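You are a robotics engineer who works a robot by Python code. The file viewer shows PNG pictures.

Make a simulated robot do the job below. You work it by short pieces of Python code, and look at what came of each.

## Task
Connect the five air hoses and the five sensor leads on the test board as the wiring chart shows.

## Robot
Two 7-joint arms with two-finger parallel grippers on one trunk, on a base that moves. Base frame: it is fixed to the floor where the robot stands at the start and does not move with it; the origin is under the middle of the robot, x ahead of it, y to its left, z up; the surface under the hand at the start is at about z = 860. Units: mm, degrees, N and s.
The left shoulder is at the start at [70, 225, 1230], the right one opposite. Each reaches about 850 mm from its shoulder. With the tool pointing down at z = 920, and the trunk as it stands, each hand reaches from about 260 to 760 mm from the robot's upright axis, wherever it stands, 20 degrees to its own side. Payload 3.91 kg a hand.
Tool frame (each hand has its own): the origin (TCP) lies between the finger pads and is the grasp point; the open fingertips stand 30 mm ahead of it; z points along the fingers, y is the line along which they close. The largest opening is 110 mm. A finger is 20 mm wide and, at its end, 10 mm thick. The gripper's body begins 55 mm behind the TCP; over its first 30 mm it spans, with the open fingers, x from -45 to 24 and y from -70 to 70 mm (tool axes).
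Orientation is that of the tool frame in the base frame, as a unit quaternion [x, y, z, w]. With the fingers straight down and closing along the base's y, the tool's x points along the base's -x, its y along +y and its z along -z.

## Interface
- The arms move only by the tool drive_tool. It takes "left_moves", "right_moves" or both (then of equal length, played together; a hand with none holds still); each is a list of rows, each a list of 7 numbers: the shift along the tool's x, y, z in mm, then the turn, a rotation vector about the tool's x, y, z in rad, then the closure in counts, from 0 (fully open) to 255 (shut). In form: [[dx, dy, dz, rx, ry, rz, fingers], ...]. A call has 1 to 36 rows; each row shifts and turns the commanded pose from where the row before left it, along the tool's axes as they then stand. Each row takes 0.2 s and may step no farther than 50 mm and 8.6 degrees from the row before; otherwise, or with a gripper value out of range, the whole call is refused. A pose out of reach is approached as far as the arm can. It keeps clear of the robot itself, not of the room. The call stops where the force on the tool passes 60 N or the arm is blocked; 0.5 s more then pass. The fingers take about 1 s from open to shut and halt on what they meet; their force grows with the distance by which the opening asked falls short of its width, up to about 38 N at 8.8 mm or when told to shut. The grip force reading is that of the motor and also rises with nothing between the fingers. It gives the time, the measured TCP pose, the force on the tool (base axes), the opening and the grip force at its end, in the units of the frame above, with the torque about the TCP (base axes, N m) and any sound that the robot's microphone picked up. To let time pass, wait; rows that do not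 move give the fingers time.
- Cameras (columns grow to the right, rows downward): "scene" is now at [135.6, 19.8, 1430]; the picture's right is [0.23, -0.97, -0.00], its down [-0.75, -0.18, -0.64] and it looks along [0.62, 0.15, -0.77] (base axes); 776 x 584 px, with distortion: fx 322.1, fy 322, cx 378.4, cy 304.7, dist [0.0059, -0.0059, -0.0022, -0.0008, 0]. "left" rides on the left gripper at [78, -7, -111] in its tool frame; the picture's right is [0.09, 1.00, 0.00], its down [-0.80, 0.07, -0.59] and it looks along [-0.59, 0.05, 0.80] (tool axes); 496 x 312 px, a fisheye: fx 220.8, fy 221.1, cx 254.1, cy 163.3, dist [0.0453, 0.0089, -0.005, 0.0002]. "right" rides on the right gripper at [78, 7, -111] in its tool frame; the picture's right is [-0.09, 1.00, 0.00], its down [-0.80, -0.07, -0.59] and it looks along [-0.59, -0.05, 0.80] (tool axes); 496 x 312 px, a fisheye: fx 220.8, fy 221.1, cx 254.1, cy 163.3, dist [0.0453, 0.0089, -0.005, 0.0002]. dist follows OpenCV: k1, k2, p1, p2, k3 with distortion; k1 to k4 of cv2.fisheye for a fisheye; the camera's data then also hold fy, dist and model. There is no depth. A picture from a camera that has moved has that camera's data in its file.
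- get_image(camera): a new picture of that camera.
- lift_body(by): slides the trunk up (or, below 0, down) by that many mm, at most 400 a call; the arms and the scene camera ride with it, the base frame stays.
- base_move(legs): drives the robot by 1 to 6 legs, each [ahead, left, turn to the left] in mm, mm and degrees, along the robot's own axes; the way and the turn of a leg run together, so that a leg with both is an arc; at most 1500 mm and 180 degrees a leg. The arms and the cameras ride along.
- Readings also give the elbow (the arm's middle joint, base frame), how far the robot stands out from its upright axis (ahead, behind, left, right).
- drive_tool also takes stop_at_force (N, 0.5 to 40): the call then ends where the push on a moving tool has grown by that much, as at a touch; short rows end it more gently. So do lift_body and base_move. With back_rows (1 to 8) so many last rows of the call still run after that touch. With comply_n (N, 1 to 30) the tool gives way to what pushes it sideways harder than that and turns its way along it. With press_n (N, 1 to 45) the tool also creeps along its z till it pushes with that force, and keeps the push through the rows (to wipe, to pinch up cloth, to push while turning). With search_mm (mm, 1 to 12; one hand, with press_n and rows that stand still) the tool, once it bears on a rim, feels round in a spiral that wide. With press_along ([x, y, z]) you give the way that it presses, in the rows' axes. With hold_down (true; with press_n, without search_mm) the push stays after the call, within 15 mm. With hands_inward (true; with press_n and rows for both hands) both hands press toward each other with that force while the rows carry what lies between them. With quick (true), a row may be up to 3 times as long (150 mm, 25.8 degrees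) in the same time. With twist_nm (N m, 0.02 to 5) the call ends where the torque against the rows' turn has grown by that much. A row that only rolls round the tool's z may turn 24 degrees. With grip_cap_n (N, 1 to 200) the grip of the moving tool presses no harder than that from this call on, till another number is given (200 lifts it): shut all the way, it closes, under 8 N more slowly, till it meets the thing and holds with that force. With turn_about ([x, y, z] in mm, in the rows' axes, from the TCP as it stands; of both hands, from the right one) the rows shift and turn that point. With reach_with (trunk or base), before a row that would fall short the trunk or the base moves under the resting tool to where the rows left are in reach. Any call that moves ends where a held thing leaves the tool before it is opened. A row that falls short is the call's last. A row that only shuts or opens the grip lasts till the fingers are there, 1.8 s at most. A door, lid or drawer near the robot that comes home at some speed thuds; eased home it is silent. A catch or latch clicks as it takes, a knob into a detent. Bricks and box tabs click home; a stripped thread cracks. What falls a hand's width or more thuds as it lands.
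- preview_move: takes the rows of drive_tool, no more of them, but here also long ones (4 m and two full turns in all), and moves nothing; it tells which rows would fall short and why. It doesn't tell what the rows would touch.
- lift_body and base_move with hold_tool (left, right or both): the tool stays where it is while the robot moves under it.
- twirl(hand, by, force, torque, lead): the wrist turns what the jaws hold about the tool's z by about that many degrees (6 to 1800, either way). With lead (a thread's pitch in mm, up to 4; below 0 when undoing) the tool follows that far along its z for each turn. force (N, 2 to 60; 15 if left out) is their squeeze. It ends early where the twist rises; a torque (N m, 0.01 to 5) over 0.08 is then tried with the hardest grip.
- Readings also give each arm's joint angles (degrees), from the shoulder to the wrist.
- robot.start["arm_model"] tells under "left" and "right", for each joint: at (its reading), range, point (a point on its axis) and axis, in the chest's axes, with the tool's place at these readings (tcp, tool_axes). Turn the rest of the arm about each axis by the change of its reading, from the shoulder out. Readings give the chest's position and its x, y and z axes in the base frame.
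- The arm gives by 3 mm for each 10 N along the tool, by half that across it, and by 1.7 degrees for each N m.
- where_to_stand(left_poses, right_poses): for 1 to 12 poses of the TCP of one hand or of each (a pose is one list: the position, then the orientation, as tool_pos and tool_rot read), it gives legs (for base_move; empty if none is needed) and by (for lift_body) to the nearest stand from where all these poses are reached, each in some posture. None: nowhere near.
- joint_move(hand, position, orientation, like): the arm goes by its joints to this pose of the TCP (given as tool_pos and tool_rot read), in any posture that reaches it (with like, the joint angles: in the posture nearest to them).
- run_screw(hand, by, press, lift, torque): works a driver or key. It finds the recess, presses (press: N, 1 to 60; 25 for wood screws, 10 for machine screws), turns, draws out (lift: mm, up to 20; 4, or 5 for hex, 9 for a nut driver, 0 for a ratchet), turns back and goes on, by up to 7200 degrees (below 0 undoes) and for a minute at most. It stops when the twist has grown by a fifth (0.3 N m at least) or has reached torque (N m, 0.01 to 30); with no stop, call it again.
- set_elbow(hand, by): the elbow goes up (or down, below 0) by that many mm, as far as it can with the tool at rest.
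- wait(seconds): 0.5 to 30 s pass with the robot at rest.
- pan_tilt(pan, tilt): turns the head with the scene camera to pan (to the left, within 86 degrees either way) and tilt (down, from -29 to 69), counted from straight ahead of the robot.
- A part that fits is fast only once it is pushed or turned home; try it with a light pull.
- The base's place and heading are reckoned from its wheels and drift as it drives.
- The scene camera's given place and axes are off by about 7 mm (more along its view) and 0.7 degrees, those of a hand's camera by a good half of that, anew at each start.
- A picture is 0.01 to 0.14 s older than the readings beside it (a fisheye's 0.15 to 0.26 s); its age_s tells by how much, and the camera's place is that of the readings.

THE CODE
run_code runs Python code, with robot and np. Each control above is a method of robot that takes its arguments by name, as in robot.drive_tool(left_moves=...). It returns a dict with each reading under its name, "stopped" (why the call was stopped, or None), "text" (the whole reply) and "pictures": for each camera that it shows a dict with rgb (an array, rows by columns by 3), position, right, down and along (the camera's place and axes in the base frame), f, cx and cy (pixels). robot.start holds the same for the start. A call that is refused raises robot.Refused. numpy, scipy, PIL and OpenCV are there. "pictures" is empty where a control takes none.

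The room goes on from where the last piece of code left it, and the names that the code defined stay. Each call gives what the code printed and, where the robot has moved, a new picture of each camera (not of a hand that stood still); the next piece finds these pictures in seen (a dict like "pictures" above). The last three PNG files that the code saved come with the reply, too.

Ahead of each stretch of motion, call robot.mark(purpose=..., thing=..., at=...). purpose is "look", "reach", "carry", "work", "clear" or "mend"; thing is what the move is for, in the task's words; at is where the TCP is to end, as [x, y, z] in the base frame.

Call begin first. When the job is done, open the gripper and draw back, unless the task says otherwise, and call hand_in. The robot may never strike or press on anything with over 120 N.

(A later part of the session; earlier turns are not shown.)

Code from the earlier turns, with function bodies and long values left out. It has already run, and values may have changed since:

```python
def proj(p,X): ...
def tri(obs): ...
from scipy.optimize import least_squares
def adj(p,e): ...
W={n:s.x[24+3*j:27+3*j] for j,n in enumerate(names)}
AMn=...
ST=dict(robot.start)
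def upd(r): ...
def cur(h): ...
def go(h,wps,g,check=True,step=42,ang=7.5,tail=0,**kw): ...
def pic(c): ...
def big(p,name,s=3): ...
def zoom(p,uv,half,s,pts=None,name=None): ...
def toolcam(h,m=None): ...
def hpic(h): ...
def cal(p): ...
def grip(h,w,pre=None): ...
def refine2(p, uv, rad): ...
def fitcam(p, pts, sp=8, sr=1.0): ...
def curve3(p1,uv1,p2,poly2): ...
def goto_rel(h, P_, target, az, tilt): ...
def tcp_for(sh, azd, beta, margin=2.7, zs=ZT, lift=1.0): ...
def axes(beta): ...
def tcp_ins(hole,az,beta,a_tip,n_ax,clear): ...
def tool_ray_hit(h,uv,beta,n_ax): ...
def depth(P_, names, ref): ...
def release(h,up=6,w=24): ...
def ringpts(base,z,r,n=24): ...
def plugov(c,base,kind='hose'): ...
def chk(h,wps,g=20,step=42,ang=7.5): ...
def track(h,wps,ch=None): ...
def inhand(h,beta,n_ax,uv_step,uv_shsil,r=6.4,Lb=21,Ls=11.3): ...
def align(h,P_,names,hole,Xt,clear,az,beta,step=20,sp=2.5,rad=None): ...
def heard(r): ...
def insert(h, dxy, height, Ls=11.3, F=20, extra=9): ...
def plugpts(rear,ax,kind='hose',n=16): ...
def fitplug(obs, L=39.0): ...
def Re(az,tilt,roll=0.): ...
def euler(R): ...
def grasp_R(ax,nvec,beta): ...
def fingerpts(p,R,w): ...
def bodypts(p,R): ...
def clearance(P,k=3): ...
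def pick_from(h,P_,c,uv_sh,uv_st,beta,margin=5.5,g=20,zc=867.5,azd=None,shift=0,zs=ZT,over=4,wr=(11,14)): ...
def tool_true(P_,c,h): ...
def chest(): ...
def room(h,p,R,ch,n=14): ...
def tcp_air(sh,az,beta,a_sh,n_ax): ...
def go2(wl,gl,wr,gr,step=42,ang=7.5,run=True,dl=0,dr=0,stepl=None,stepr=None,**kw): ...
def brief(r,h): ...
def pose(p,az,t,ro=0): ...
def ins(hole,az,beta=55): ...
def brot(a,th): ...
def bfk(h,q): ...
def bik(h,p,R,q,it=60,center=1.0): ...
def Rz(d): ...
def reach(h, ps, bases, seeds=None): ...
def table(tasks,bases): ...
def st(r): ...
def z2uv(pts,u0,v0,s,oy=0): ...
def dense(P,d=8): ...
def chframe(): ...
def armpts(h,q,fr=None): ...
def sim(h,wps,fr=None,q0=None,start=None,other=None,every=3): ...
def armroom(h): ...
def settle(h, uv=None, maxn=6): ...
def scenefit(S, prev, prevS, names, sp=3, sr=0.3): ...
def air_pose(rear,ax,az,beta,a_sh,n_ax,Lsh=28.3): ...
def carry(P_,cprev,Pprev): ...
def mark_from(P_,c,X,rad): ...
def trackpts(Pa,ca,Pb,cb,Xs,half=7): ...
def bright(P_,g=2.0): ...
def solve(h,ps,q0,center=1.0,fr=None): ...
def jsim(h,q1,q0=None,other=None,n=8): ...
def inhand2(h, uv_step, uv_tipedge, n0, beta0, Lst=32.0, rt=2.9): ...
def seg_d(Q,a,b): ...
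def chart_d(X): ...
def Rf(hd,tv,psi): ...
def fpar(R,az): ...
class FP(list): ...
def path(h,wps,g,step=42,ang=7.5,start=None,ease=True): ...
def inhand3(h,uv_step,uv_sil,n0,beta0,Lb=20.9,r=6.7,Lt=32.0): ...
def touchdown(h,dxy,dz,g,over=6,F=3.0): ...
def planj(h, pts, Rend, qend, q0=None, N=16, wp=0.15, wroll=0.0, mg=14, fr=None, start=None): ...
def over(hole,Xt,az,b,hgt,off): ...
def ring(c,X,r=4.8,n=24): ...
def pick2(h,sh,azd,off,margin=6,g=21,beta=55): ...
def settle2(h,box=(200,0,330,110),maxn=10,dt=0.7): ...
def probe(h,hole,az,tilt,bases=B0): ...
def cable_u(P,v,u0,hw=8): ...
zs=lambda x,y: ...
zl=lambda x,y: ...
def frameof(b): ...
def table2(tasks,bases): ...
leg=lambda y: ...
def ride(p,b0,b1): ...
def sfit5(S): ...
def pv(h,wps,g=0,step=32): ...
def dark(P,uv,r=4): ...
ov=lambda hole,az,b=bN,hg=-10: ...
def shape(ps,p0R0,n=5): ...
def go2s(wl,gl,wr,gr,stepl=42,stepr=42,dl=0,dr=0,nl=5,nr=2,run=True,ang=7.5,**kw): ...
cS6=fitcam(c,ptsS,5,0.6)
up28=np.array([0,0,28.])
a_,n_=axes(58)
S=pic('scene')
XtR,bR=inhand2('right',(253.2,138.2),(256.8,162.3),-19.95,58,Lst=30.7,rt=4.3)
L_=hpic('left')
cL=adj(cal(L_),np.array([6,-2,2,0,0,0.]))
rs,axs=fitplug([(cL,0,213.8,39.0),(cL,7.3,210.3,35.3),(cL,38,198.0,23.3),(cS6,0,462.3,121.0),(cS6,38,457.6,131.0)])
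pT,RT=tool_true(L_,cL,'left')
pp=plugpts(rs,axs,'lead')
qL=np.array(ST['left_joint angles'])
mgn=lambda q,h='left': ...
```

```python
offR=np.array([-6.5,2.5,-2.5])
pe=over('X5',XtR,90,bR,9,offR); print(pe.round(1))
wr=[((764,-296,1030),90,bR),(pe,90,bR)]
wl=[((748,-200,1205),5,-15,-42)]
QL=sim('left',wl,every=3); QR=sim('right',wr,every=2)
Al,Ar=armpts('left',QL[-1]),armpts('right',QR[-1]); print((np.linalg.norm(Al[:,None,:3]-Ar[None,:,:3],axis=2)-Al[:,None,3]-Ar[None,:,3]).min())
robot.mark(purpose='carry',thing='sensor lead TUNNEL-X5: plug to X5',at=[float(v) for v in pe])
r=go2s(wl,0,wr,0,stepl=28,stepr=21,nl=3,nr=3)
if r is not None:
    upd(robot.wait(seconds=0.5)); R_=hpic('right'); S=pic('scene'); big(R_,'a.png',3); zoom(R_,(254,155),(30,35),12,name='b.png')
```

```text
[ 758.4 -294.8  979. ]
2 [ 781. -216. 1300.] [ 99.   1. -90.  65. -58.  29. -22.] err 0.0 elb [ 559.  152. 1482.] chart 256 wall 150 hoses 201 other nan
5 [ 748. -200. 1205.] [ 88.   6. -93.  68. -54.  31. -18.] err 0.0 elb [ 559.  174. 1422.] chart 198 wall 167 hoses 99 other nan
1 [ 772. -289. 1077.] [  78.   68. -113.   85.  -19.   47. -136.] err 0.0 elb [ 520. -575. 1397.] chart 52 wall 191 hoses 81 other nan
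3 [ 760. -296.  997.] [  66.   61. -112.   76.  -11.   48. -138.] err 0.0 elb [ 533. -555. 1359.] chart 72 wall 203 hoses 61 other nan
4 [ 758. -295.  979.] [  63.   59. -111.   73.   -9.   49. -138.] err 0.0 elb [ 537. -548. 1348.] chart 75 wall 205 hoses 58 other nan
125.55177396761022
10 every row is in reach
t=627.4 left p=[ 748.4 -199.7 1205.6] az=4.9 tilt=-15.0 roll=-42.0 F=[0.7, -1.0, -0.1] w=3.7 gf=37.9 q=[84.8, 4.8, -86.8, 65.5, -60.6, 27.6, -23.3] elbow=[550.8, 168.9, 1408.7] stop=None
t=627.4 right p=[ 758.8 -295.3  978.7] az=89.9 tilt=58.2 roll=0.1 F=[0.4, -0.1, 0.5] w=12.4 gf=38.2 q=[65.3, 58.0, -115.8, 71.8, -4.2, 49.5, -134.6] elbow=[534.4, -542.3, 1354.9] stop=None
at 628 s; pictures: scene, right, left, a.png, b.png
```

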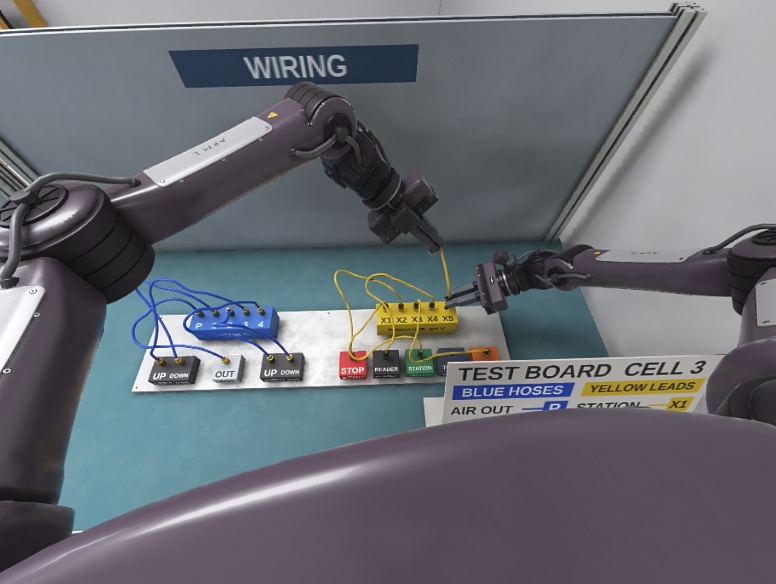

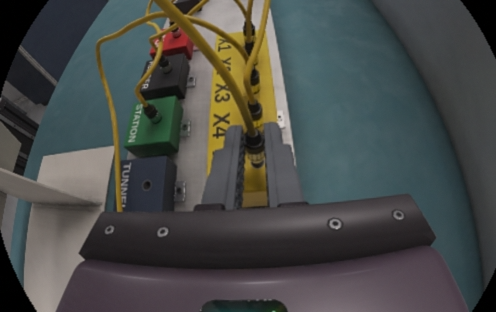

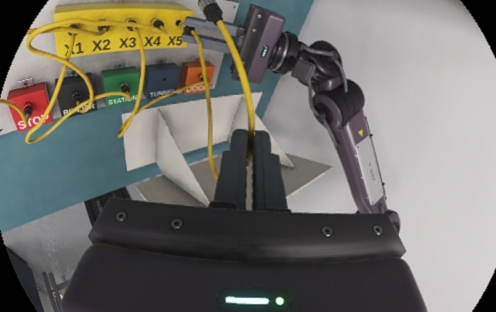

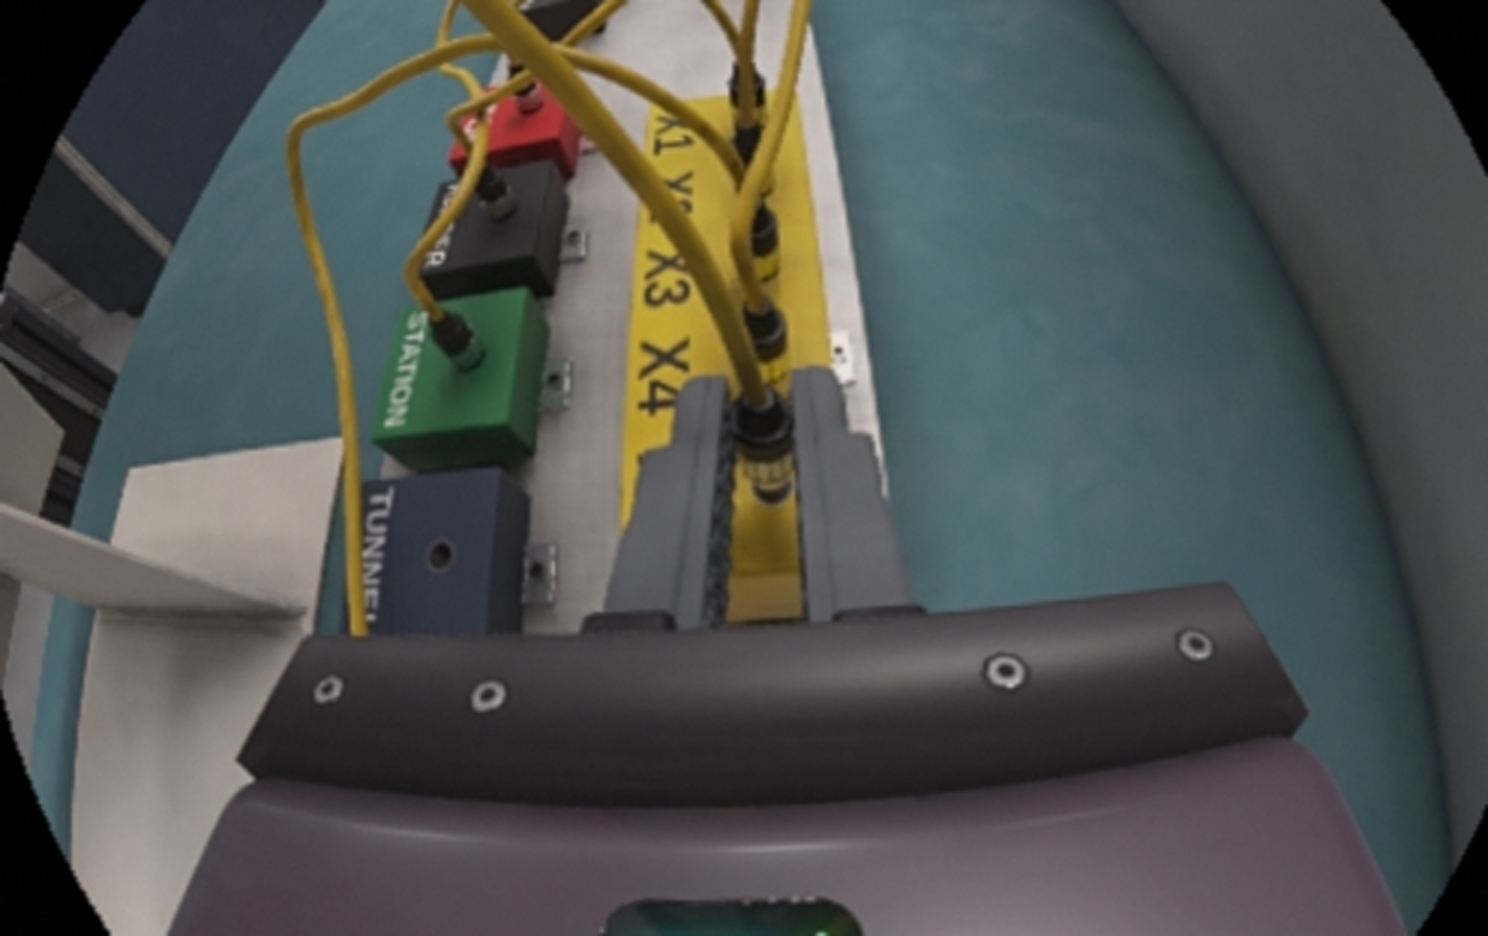

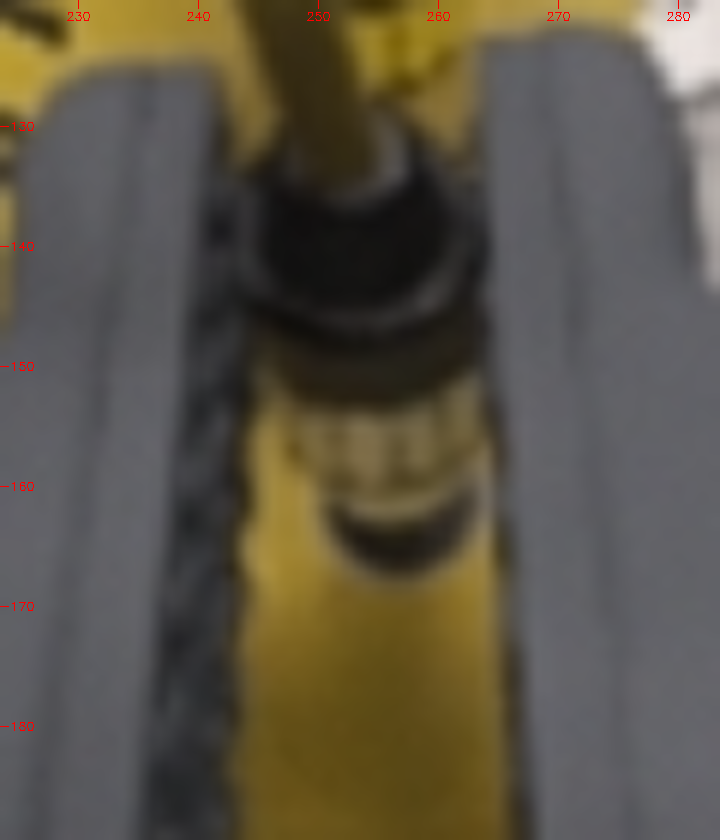

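```python
ut=dark(R_,(146,185),5); print(ut)
cR=fitcam(adj(cal(R_),np.array([6,-2,2,0,0,0.])),[(W['X5'],256.8,161.4),(W['TUNNEL'],*ut)],4,0.4)
pT,RT=tool_true(R_,cR,'right')
d=W['X5']-(pT+RT@XtR); print('d',d.round(2),'off',(cur('right')[0]-pT).round(2))
zoom(R_,(256,156),(20,20),16,pts=np.vstack([ring(cR,W['X5']),ring(cR,pT+RT@XtR,4.3,12)]),name='b.png')
zoom(R_,(160,100),(45,50),8,pts=np.vstack([proj(cR,plugpts(W[k]+up28,np.array([0,0,-1.]),'lead',8)[:32]) for k in('STATION','READER')]),name='a.png')
```

```text
(np.float64(146.98224852071007), np.float64(184.0051775147929))
  cam fix [-0.03 -1.57 -0.56 -0.09 -0.08  0.19] res [0.1, 0.1]
d [ -0.4    0.73 -10.34] off [-6.12  3.39 -4.09]
at 628 s; pictures: b.png, a.png
```

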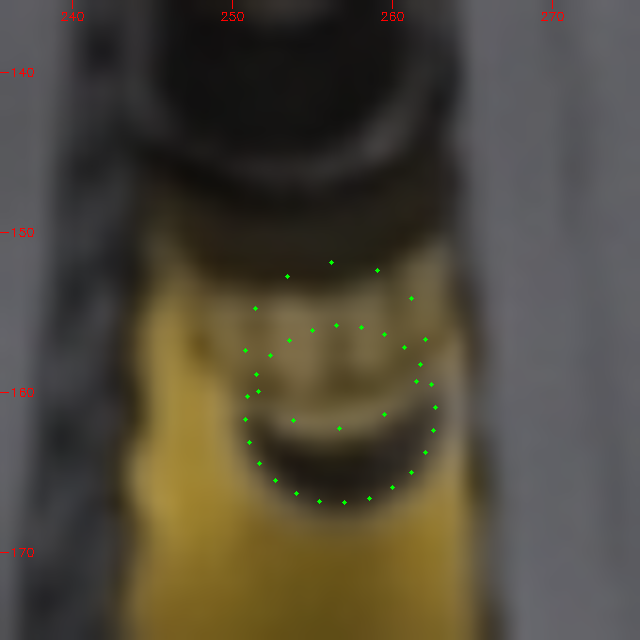

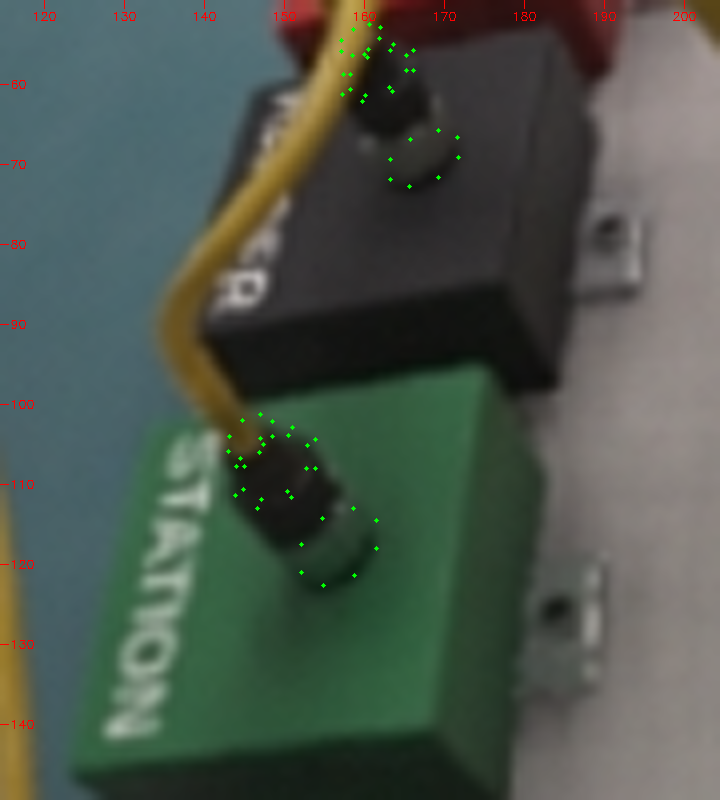

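```python
robot.mark(purpose='work',thing='sensor lead TUNNEL-X5: plug into X5',at=[758,-295,958])
ok=insert('right',(-0.4,0.4),9.5,Ls=10.5); print(ok)
```

```text
t=630.9 right p=[ 759.3 -293.4  965.2] az=90.3 tilt=58.3 roll=-0.1 F=[1.1, 1.3, 0.8] w=12.4 gf=37.7 q=[62.7, 56.0, -115.0, 68.7, -2.5, 50.1, -134.6] elbow=[538.9, -536.7, 1341.1] stop=stopped in row 10 (right hand): the force on the tool changed by as much as was asked; the commanded pose now lies on the row's line, as far along as the tool got
   > stopped in row 10 (right hand): the force on the tool changed by as much as was asked; the commanded pose now lies on the row's line, as far along as the tool got
tip depth 3.9
t=633.2 right p=[ 758.9 -294.1  958.9] az=90.5 tilt=59.0 roll=-0.1 F=[-0.2, 0.6, 3.2] w=12.4 gf=38.0 q=[61.3, 54.7, -114.5, 66.4, -1.6, 51.6, -134.5] elbow=[541.3, -532.0, 1336.7] stop=stopped in row 9 (right hand): the force on the tool changed by as much as was asked; the commanded pose now lies on the row's line, as far along as the tool got
   > heard: snap
   > stopped in row 9 (right hand): the force on the tool changed by as much as was asked; the commanded pose now lies on the row's line, as far along as the tool got
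tip depth 10.2
True
at 633 s; pictures: scene, right
```

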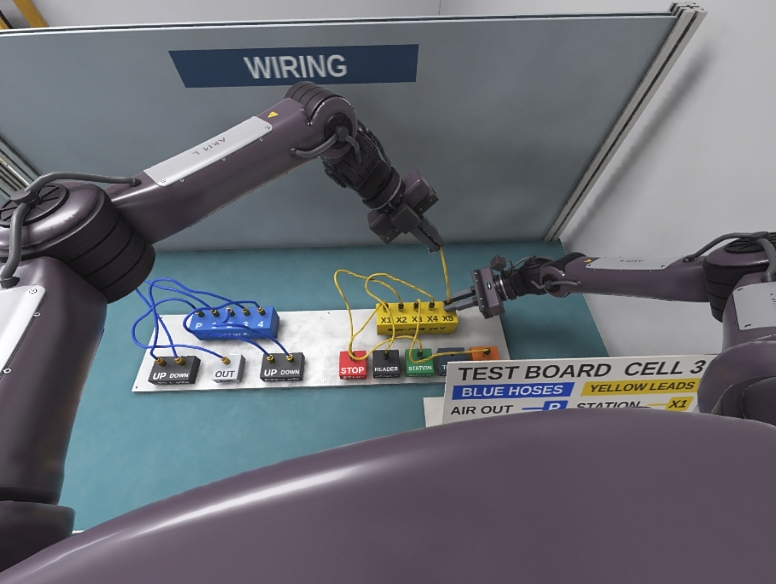

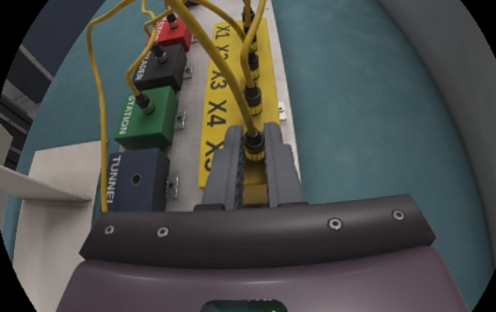

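```python
robot.mark(purpose='clear',thing='sensor lead TUNNEL-X5: let go at X5',at=[759,-294,960])
r=release('right',up=1,w=30)
L_=hpic('left'); S=pic('scene'); zoom(L_,(210,20),(30,22),14,name='a.png'); zoom(S,(435,245),(30,30),12,name='b.png')
cL=adj(cal(L_),np.array([6,-2,2,0,0,0.])); pT,RT=tool_true(L_,cL,'left')
tc=toolcam('left')
print(pT+RT@np.array([62.3,-37.2,93.5]), proj(cS6,pT+RT@np.array([62.3,-37.2,93.5])))
```

```text
t=634.3 right p=[ 758.8 -295.8  958.9] az=90.2 tilt=57.8 roll=0.2 F=[0.2, -0.1, 0.4] w=30.3 gf=0.0 q=[62.3, 55.2, -115.3, 67.5, -2.5, 50.4, -134.7] elbow=[539.7, -534.2, 1341.5] stop=None
[ 792.86416514 -233.87392023 1099.47952365] [436.26618042 256.12064095]
at 634 s; pictures: scene, right, a.png, b.png
```

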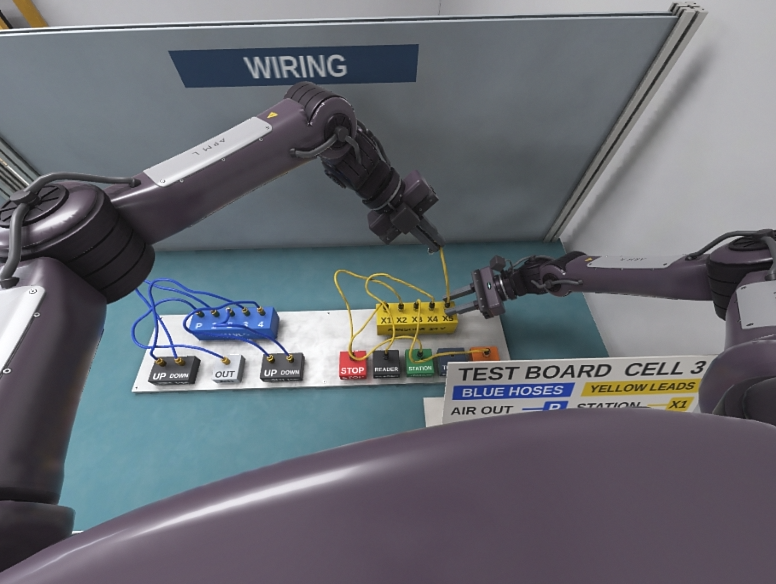

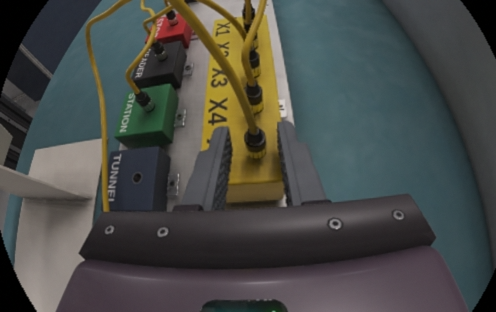

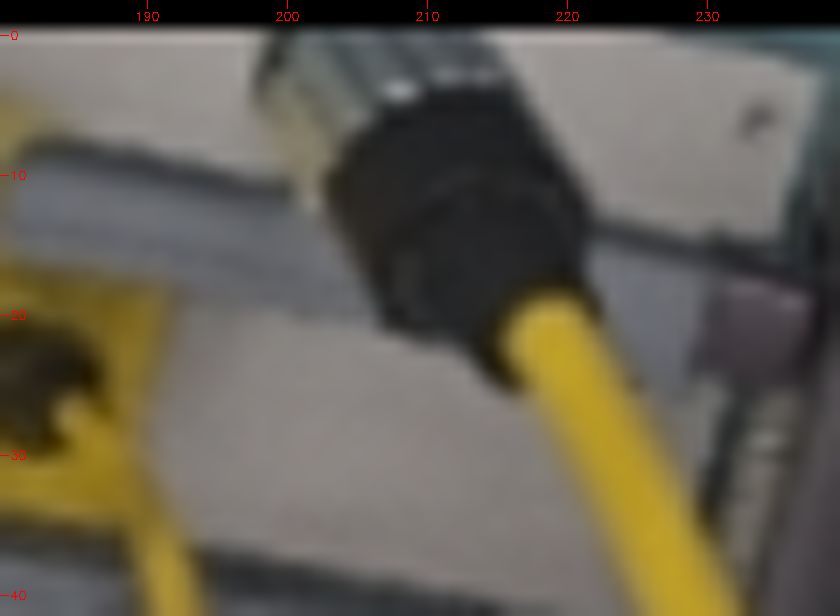

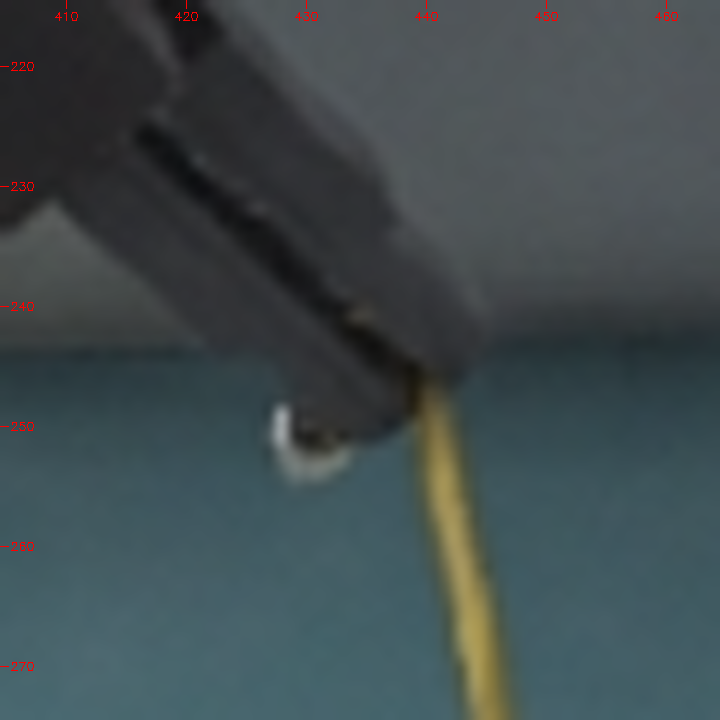

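```python
obs=[(cL,0,218.5,21.3),(cL,7.3,214.3,15.5),(cL,27.5,205.8,3.5),(cS6,27.5,430.4,251.0)]
r0=tri([(cL,205.8,3.5),(cS6,430.4,251.0)])[0]; print('shoulder',r0.round(1))
f=lambda x: np.concatenate([proj(c_,x[:3]+s_*x[3:]/np.linalg.norm(x[3:]))-[u,v] for c_,s_,u,v in obs]+[[np.linalg.norm(x[3:])-1]])
s=least_squares(f,np.r_[r0-27.5*axs,axs]); rs=s.x[:3]; axs2=s.x[3:]/np.linalg.norm(s.x[3:]); print(rs.round(1),axs2.round(2),s.fun.round(1),'from tips',np.linalg.norm(rs-(pT+28*RT[:,2])).round(1))
pp=plugpts(rs,axs2,'lead')
zoom(L_,(210,20),(30,22),14,pts=proj(cL,pp),name='a.png'); zoom(S,(435,245),(20,20),16,pts=proj(cS6,pp),name='b.png')
```

```text
shoulder [ 820.2 -226.6 1084.3]
[ 811.9 -225.9 1110.5] [ 0.31 -0.03 -0.95] [-0.3 -0.3  0.4  0.5 -0.2 -0.1  0.3 -0.2  0. ] from tips 98.0
at 634 s; pictures: a.png, b.png
```

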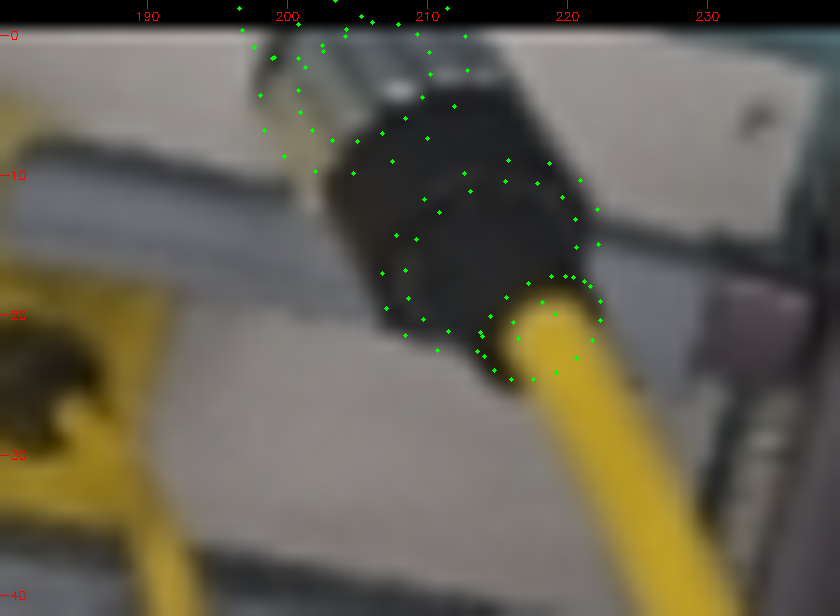

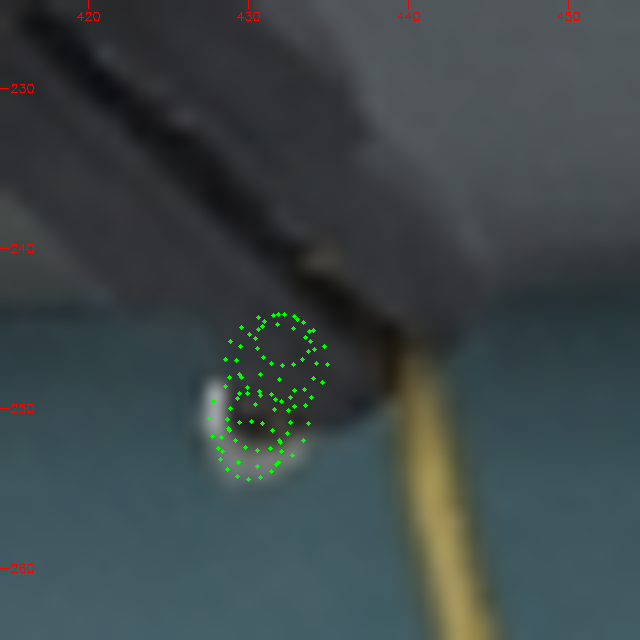

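```python
offR=np.array([-6.3,2.8,-3.3])
pg,eg=air_pose(rs,axs2,95,58,29.3,-20.5,Lsh=27.5); pg=pg+offR; Rg_=Re(*eg); pre=pg+26*(Rg_@n_); print(pg.round(1),np.round(eg,1),pre.round(1))
pR,RRr=cur('right')
wr=[(pR-RRr[:,2]*38+[4,0,2],91,58,0,30),((792,-322,1050),(eg[0]+90)/2+4,(58+eg[1])/2,eg[2]*0.6,32),(pre,*eg,32)]
Al=armpts('left',np.array(ST['left_joint angles']))
QR=sim('right',wr+[(pg,*eg)],every=1,other=Al); print(pv('right',wr+[(pg,*eg)],32,30))
```

```text
[ 806.5 -243.5 1110.1] [118.2  50.9 -28.9] [ 808.3 -269.4 1111.6]
0 [ 760. -314.  969.] [  64.   58. -116.   68.   -4.   52. -136.] err 0.0 elb [ 541. -544. 1346.] chart 75 wall 201 hoses 59 other 147.0
1 [ 769. -328.  999.] [  69.   61. -117.   71.   -9.   54. -139.] err 0.0 elb [ 538. -555. 1365.] chart 72 wall 191 hoses 89 other 145.0
2 [ 785. -324. 1033.] [  76.   64. -118.   76.  -12.   51. -143.] err 0.0 elb [ 533. -563. 1385.] chart 64 wall 173 hoses 98 other 131.0
3 [ 797. -316. 1068.] [  81.   66. -117.   81.  -16.   47. -147.] err 0.0 elb [ 526. -571. 1400.] chart 56 wall 161 hoses 108 other 119.0
4 [ 805. -294. 1098.] [  84.   68. -115.   86.  -18.   43. -148.] err 0.0 elb [ 522. -575. 1408.] chart 52 wall 153 hoses 111 other 102.0
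5 [ 808. -260. 1111.] [  84.   66. -113.   89.  -18.   38. -147.] err 0.0 elb [ 528. -571. 1408.] chart 56 wall 151 hoses 104 other 74.0
6 [ 807. -243. 1110.] [  82.   65. -111.   90.  -18.   36. -146.] err 0.0 elb [ 533. -567. 1405.] chart 60 wall 152 hoses 96 other 60.0
(9, 'every row is in reach')
at 634 s; pictures: scene
```

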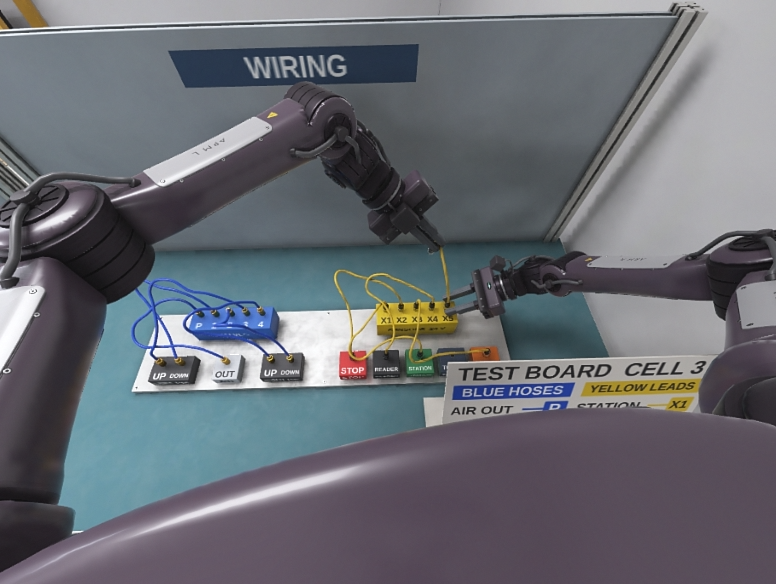

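```python
robot.mark(purpose='reach',thing='sensor lead TUNNEL-X5: second plug, held out by the left hand',at=[float(v) for v in pg])
r=go('right',wr,32,step=30)
upd(robot.wait(seconds=0.5))
R_=hpic('right'); L_=hpic('left'); S=pic('scene'); big(R_,'a.png',3)
cR=adj(cal(R_),np.array([6.3,-2.8,3.3,0,0,0.])); cL=adj(cal(L_),np.array([6.3,-2.8,3.3,0,0,0.]))
zoom(R_,(250,115),(30,30),12,pts=proj(cR,pp),name='b.png'); zoom(L_,(210,20),(30,22),14,pts=proj(cL,pp),name='c.png')
```

```text
t=637.2 right p=[ 807.7 -269.  1111.4] az=118.0 tilt=51.2 roll=-29.2 F=[0.3, -0.2, 0.4] w=32.6 gf=0.0 q=[87.8, 66.2, -119.3, 88.4, -13.9, 39.5, -144.5] elbow=[519.1, -567.6, 1421.5] stop=None
at 638 s; pictures: scene, right, a.png, b.png, c.png
```

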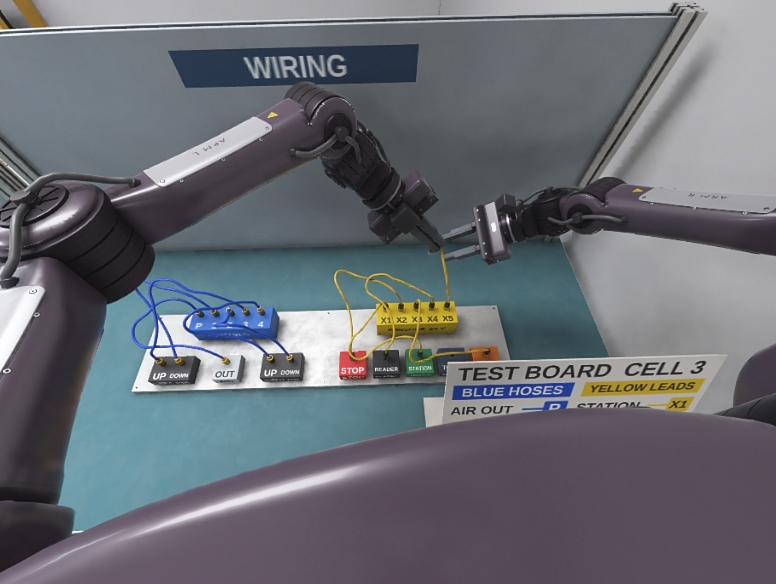

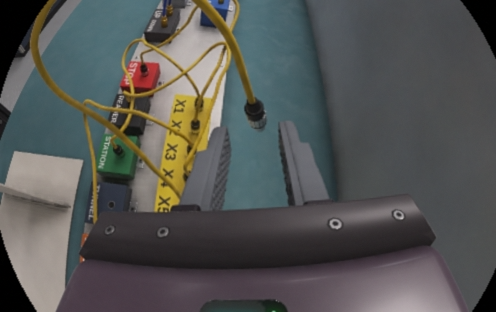

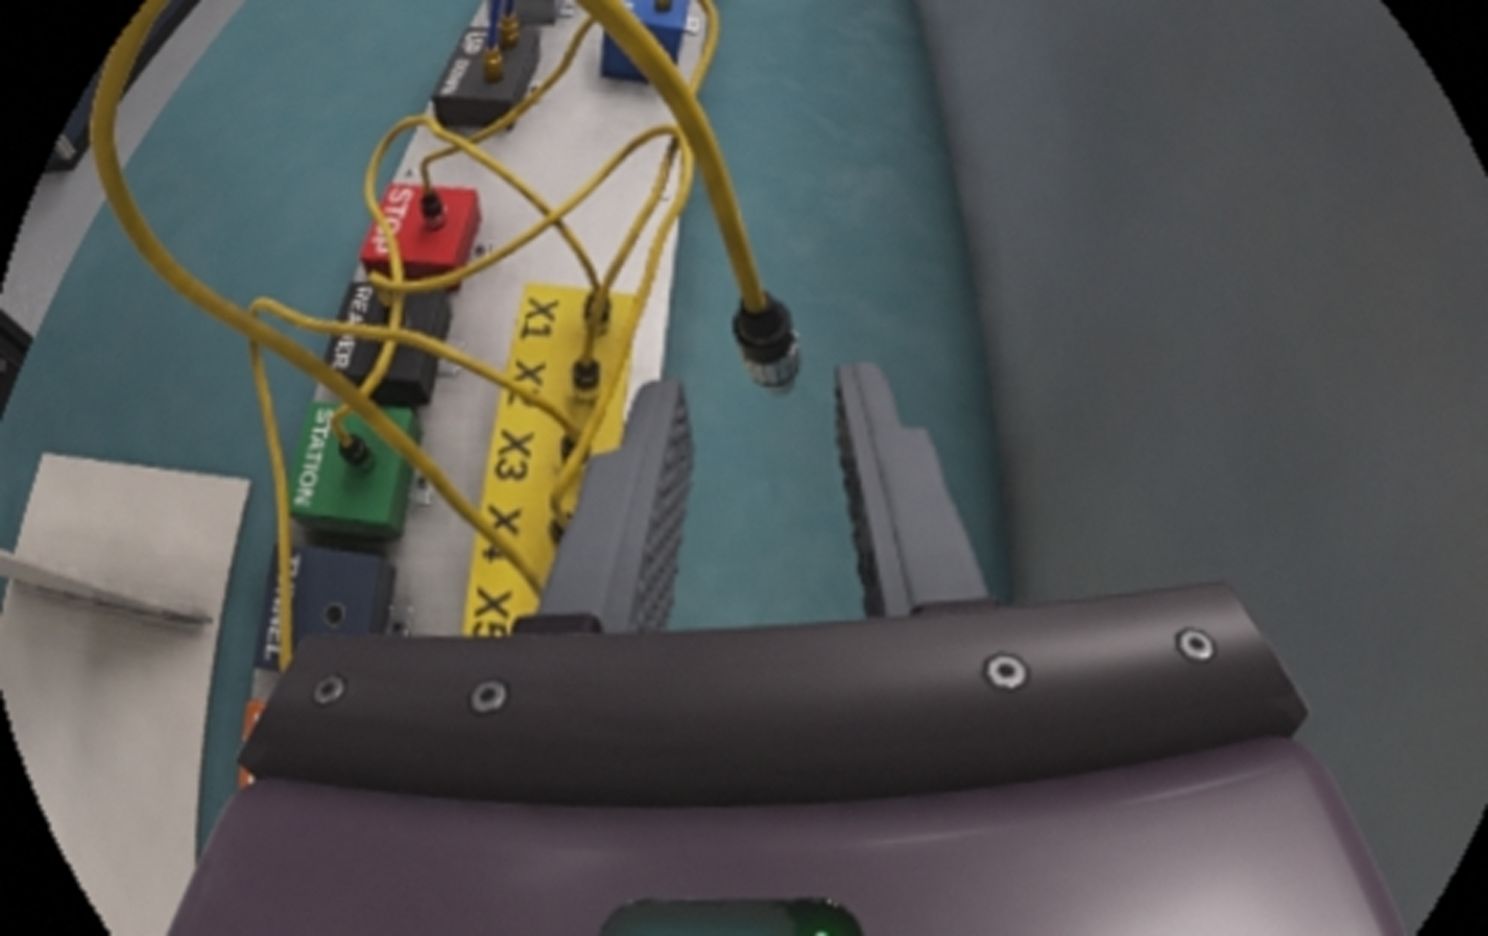

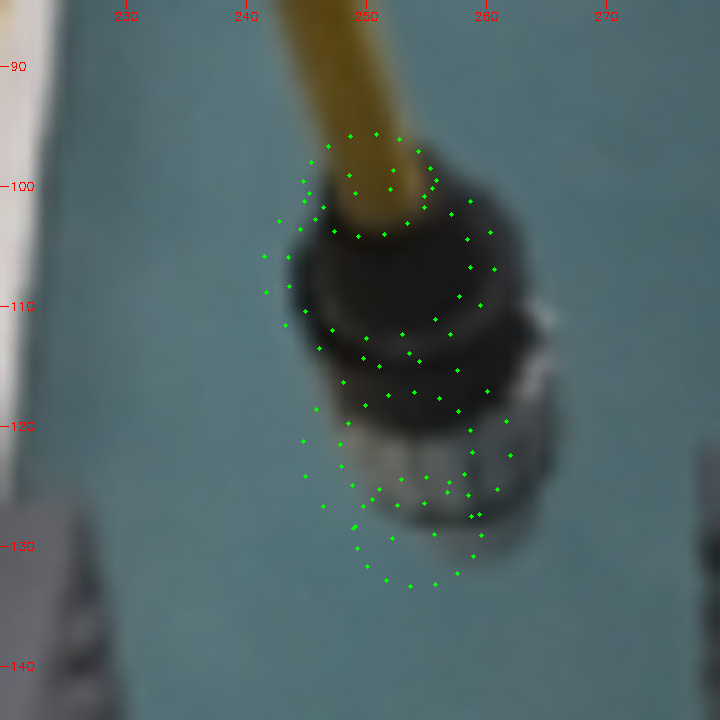

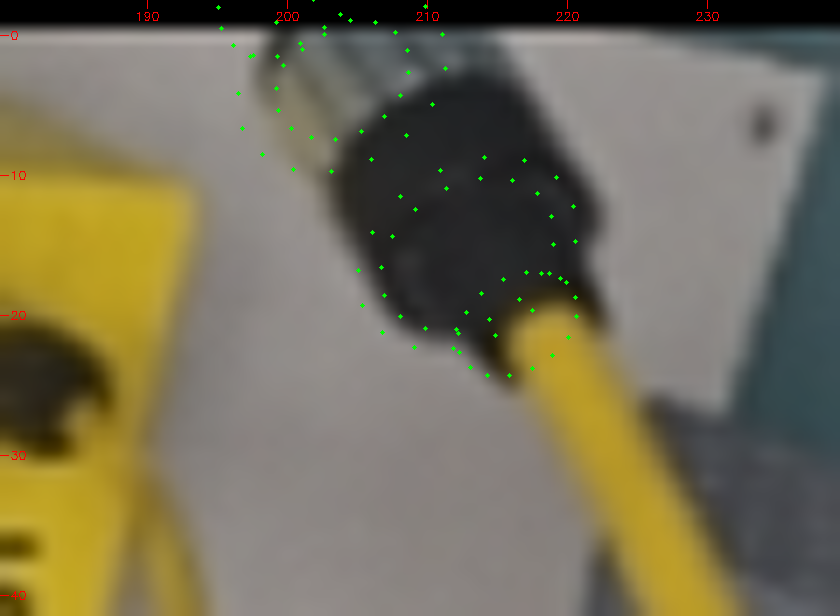

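```python
obs=[(cL,0,218.7,21.5),(cL,7.3,214.6,15.2),(cL,27.5,206.0,3.3),(cS6,27.5,430.4,251.0),(cR,0,251.5,100.3),(cR,7.3,253.4,106.7),(cR,38,259.0,126.7),(cR,27.5,257.2,120.7)]
f=lambda x: np.concatenate([proj(c_,x[:3]+s_*x[3:]/np.linalg.norm(x[3:]))-[u,v] for c_,s_,u,v in obs]+[[np.linalg.norm(x[3:])-1]])
s=least_squares(f,np.r_[rs,axs2]); rs=s.x[:3]; axs2=s.x[3:]/np.linalg.norm(s.x[3:]); print(rs.round(1),axs2.round(2),s.fun.round(1))
pT,RT=tool_true(R_,cR,'right'); offR=cur('right')[0]-pT
pg,eg=air_pose(rs,axs2,95,58,29.3,-20.5,Lsh=27.5); pg=pg+offR; print(pg.round(1),np.round(eg,1),(pg-cur('right')[0]).round(1))
r=go('right',[(pg,*eg)],32,step=12)
upd(robot.wait(seconds=0.5))
R_=hpic('right'); zoom(R_,(252,140),(35,35),11,name='b.png')
```

```text
[ 812.3 -227.2 1112.1] [ 0.37  0.02 -0.93] [ 0.3 -0.5  0.6  0.2 -0.4 -1.8  0.2 -1.6 -0.3 -0.2 -0.6 -0.5 -0.7  0.3
 -0.6 -0.1  0. ]
[ 806.5 -245.4 1110.2] [124.7  51.5 -36.2] [-1.1 23.4 -1.2]
t=638.8 right p=[ 808.3 -244.3 1110.8] az=125.4 tilt=51.6 roll=-36.6 F=[0.5, 0.0, 0.0] w=32.6 gf=0.1 q=[84.6, 64.7, -117.7, 89.0, -8.7, 38.2, -145.6] elbow=[526.4, -564.6, 1411.6] stop=None
at 639 s; pictures: scene, right, b.png
```

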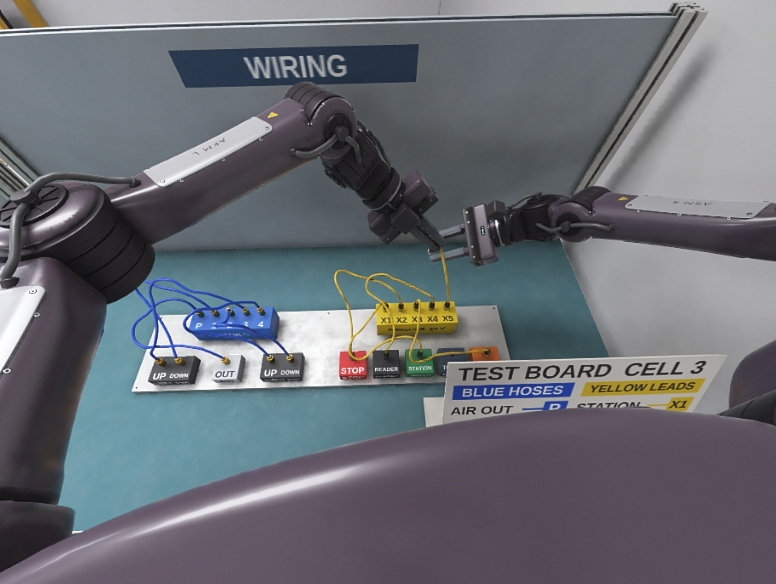

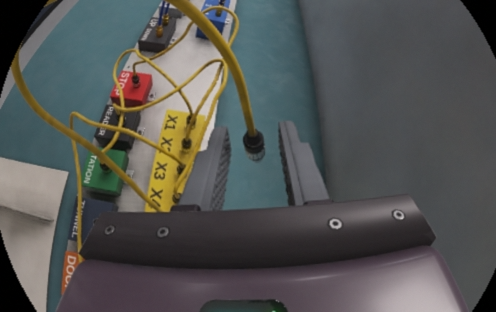

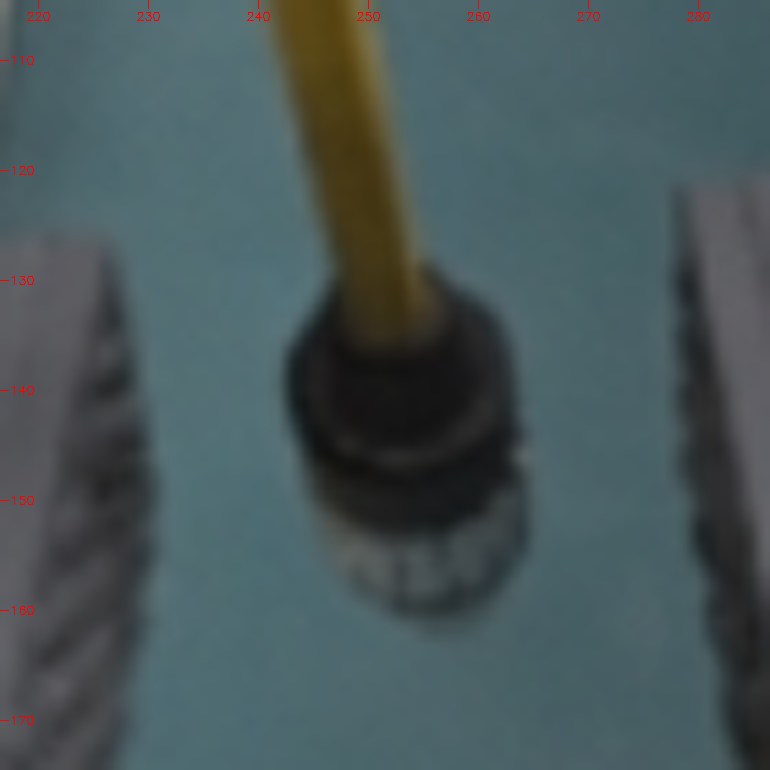

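```python
Rprev=R_
r=grip('right',0)
upd(robot.wait(seconds=0.5))
R_=hpic('right'); S=pic('scene'); L_=hpic('left'); zoom(R_,(254,145),(25,25),15,name='b.png'); big(L_,'a.png',3); big(R_,'c.png',3)
```

```text
t=640.1 right p=[ 807.8 -243.9 1110.7] az=125.3 tilt=51.6 roll=-36.4 F=[-0.1, 0.1, 0.2] w=12.4 gf=38.2 q=[84.6, 64.7, -117.7, 89.0, -8.7, 38.2, -145.5] elbow=[528.4, -561.9, 1410.8] stop=None
at 641 s; pictures: scene, right, b.png, a.png, c.png
```

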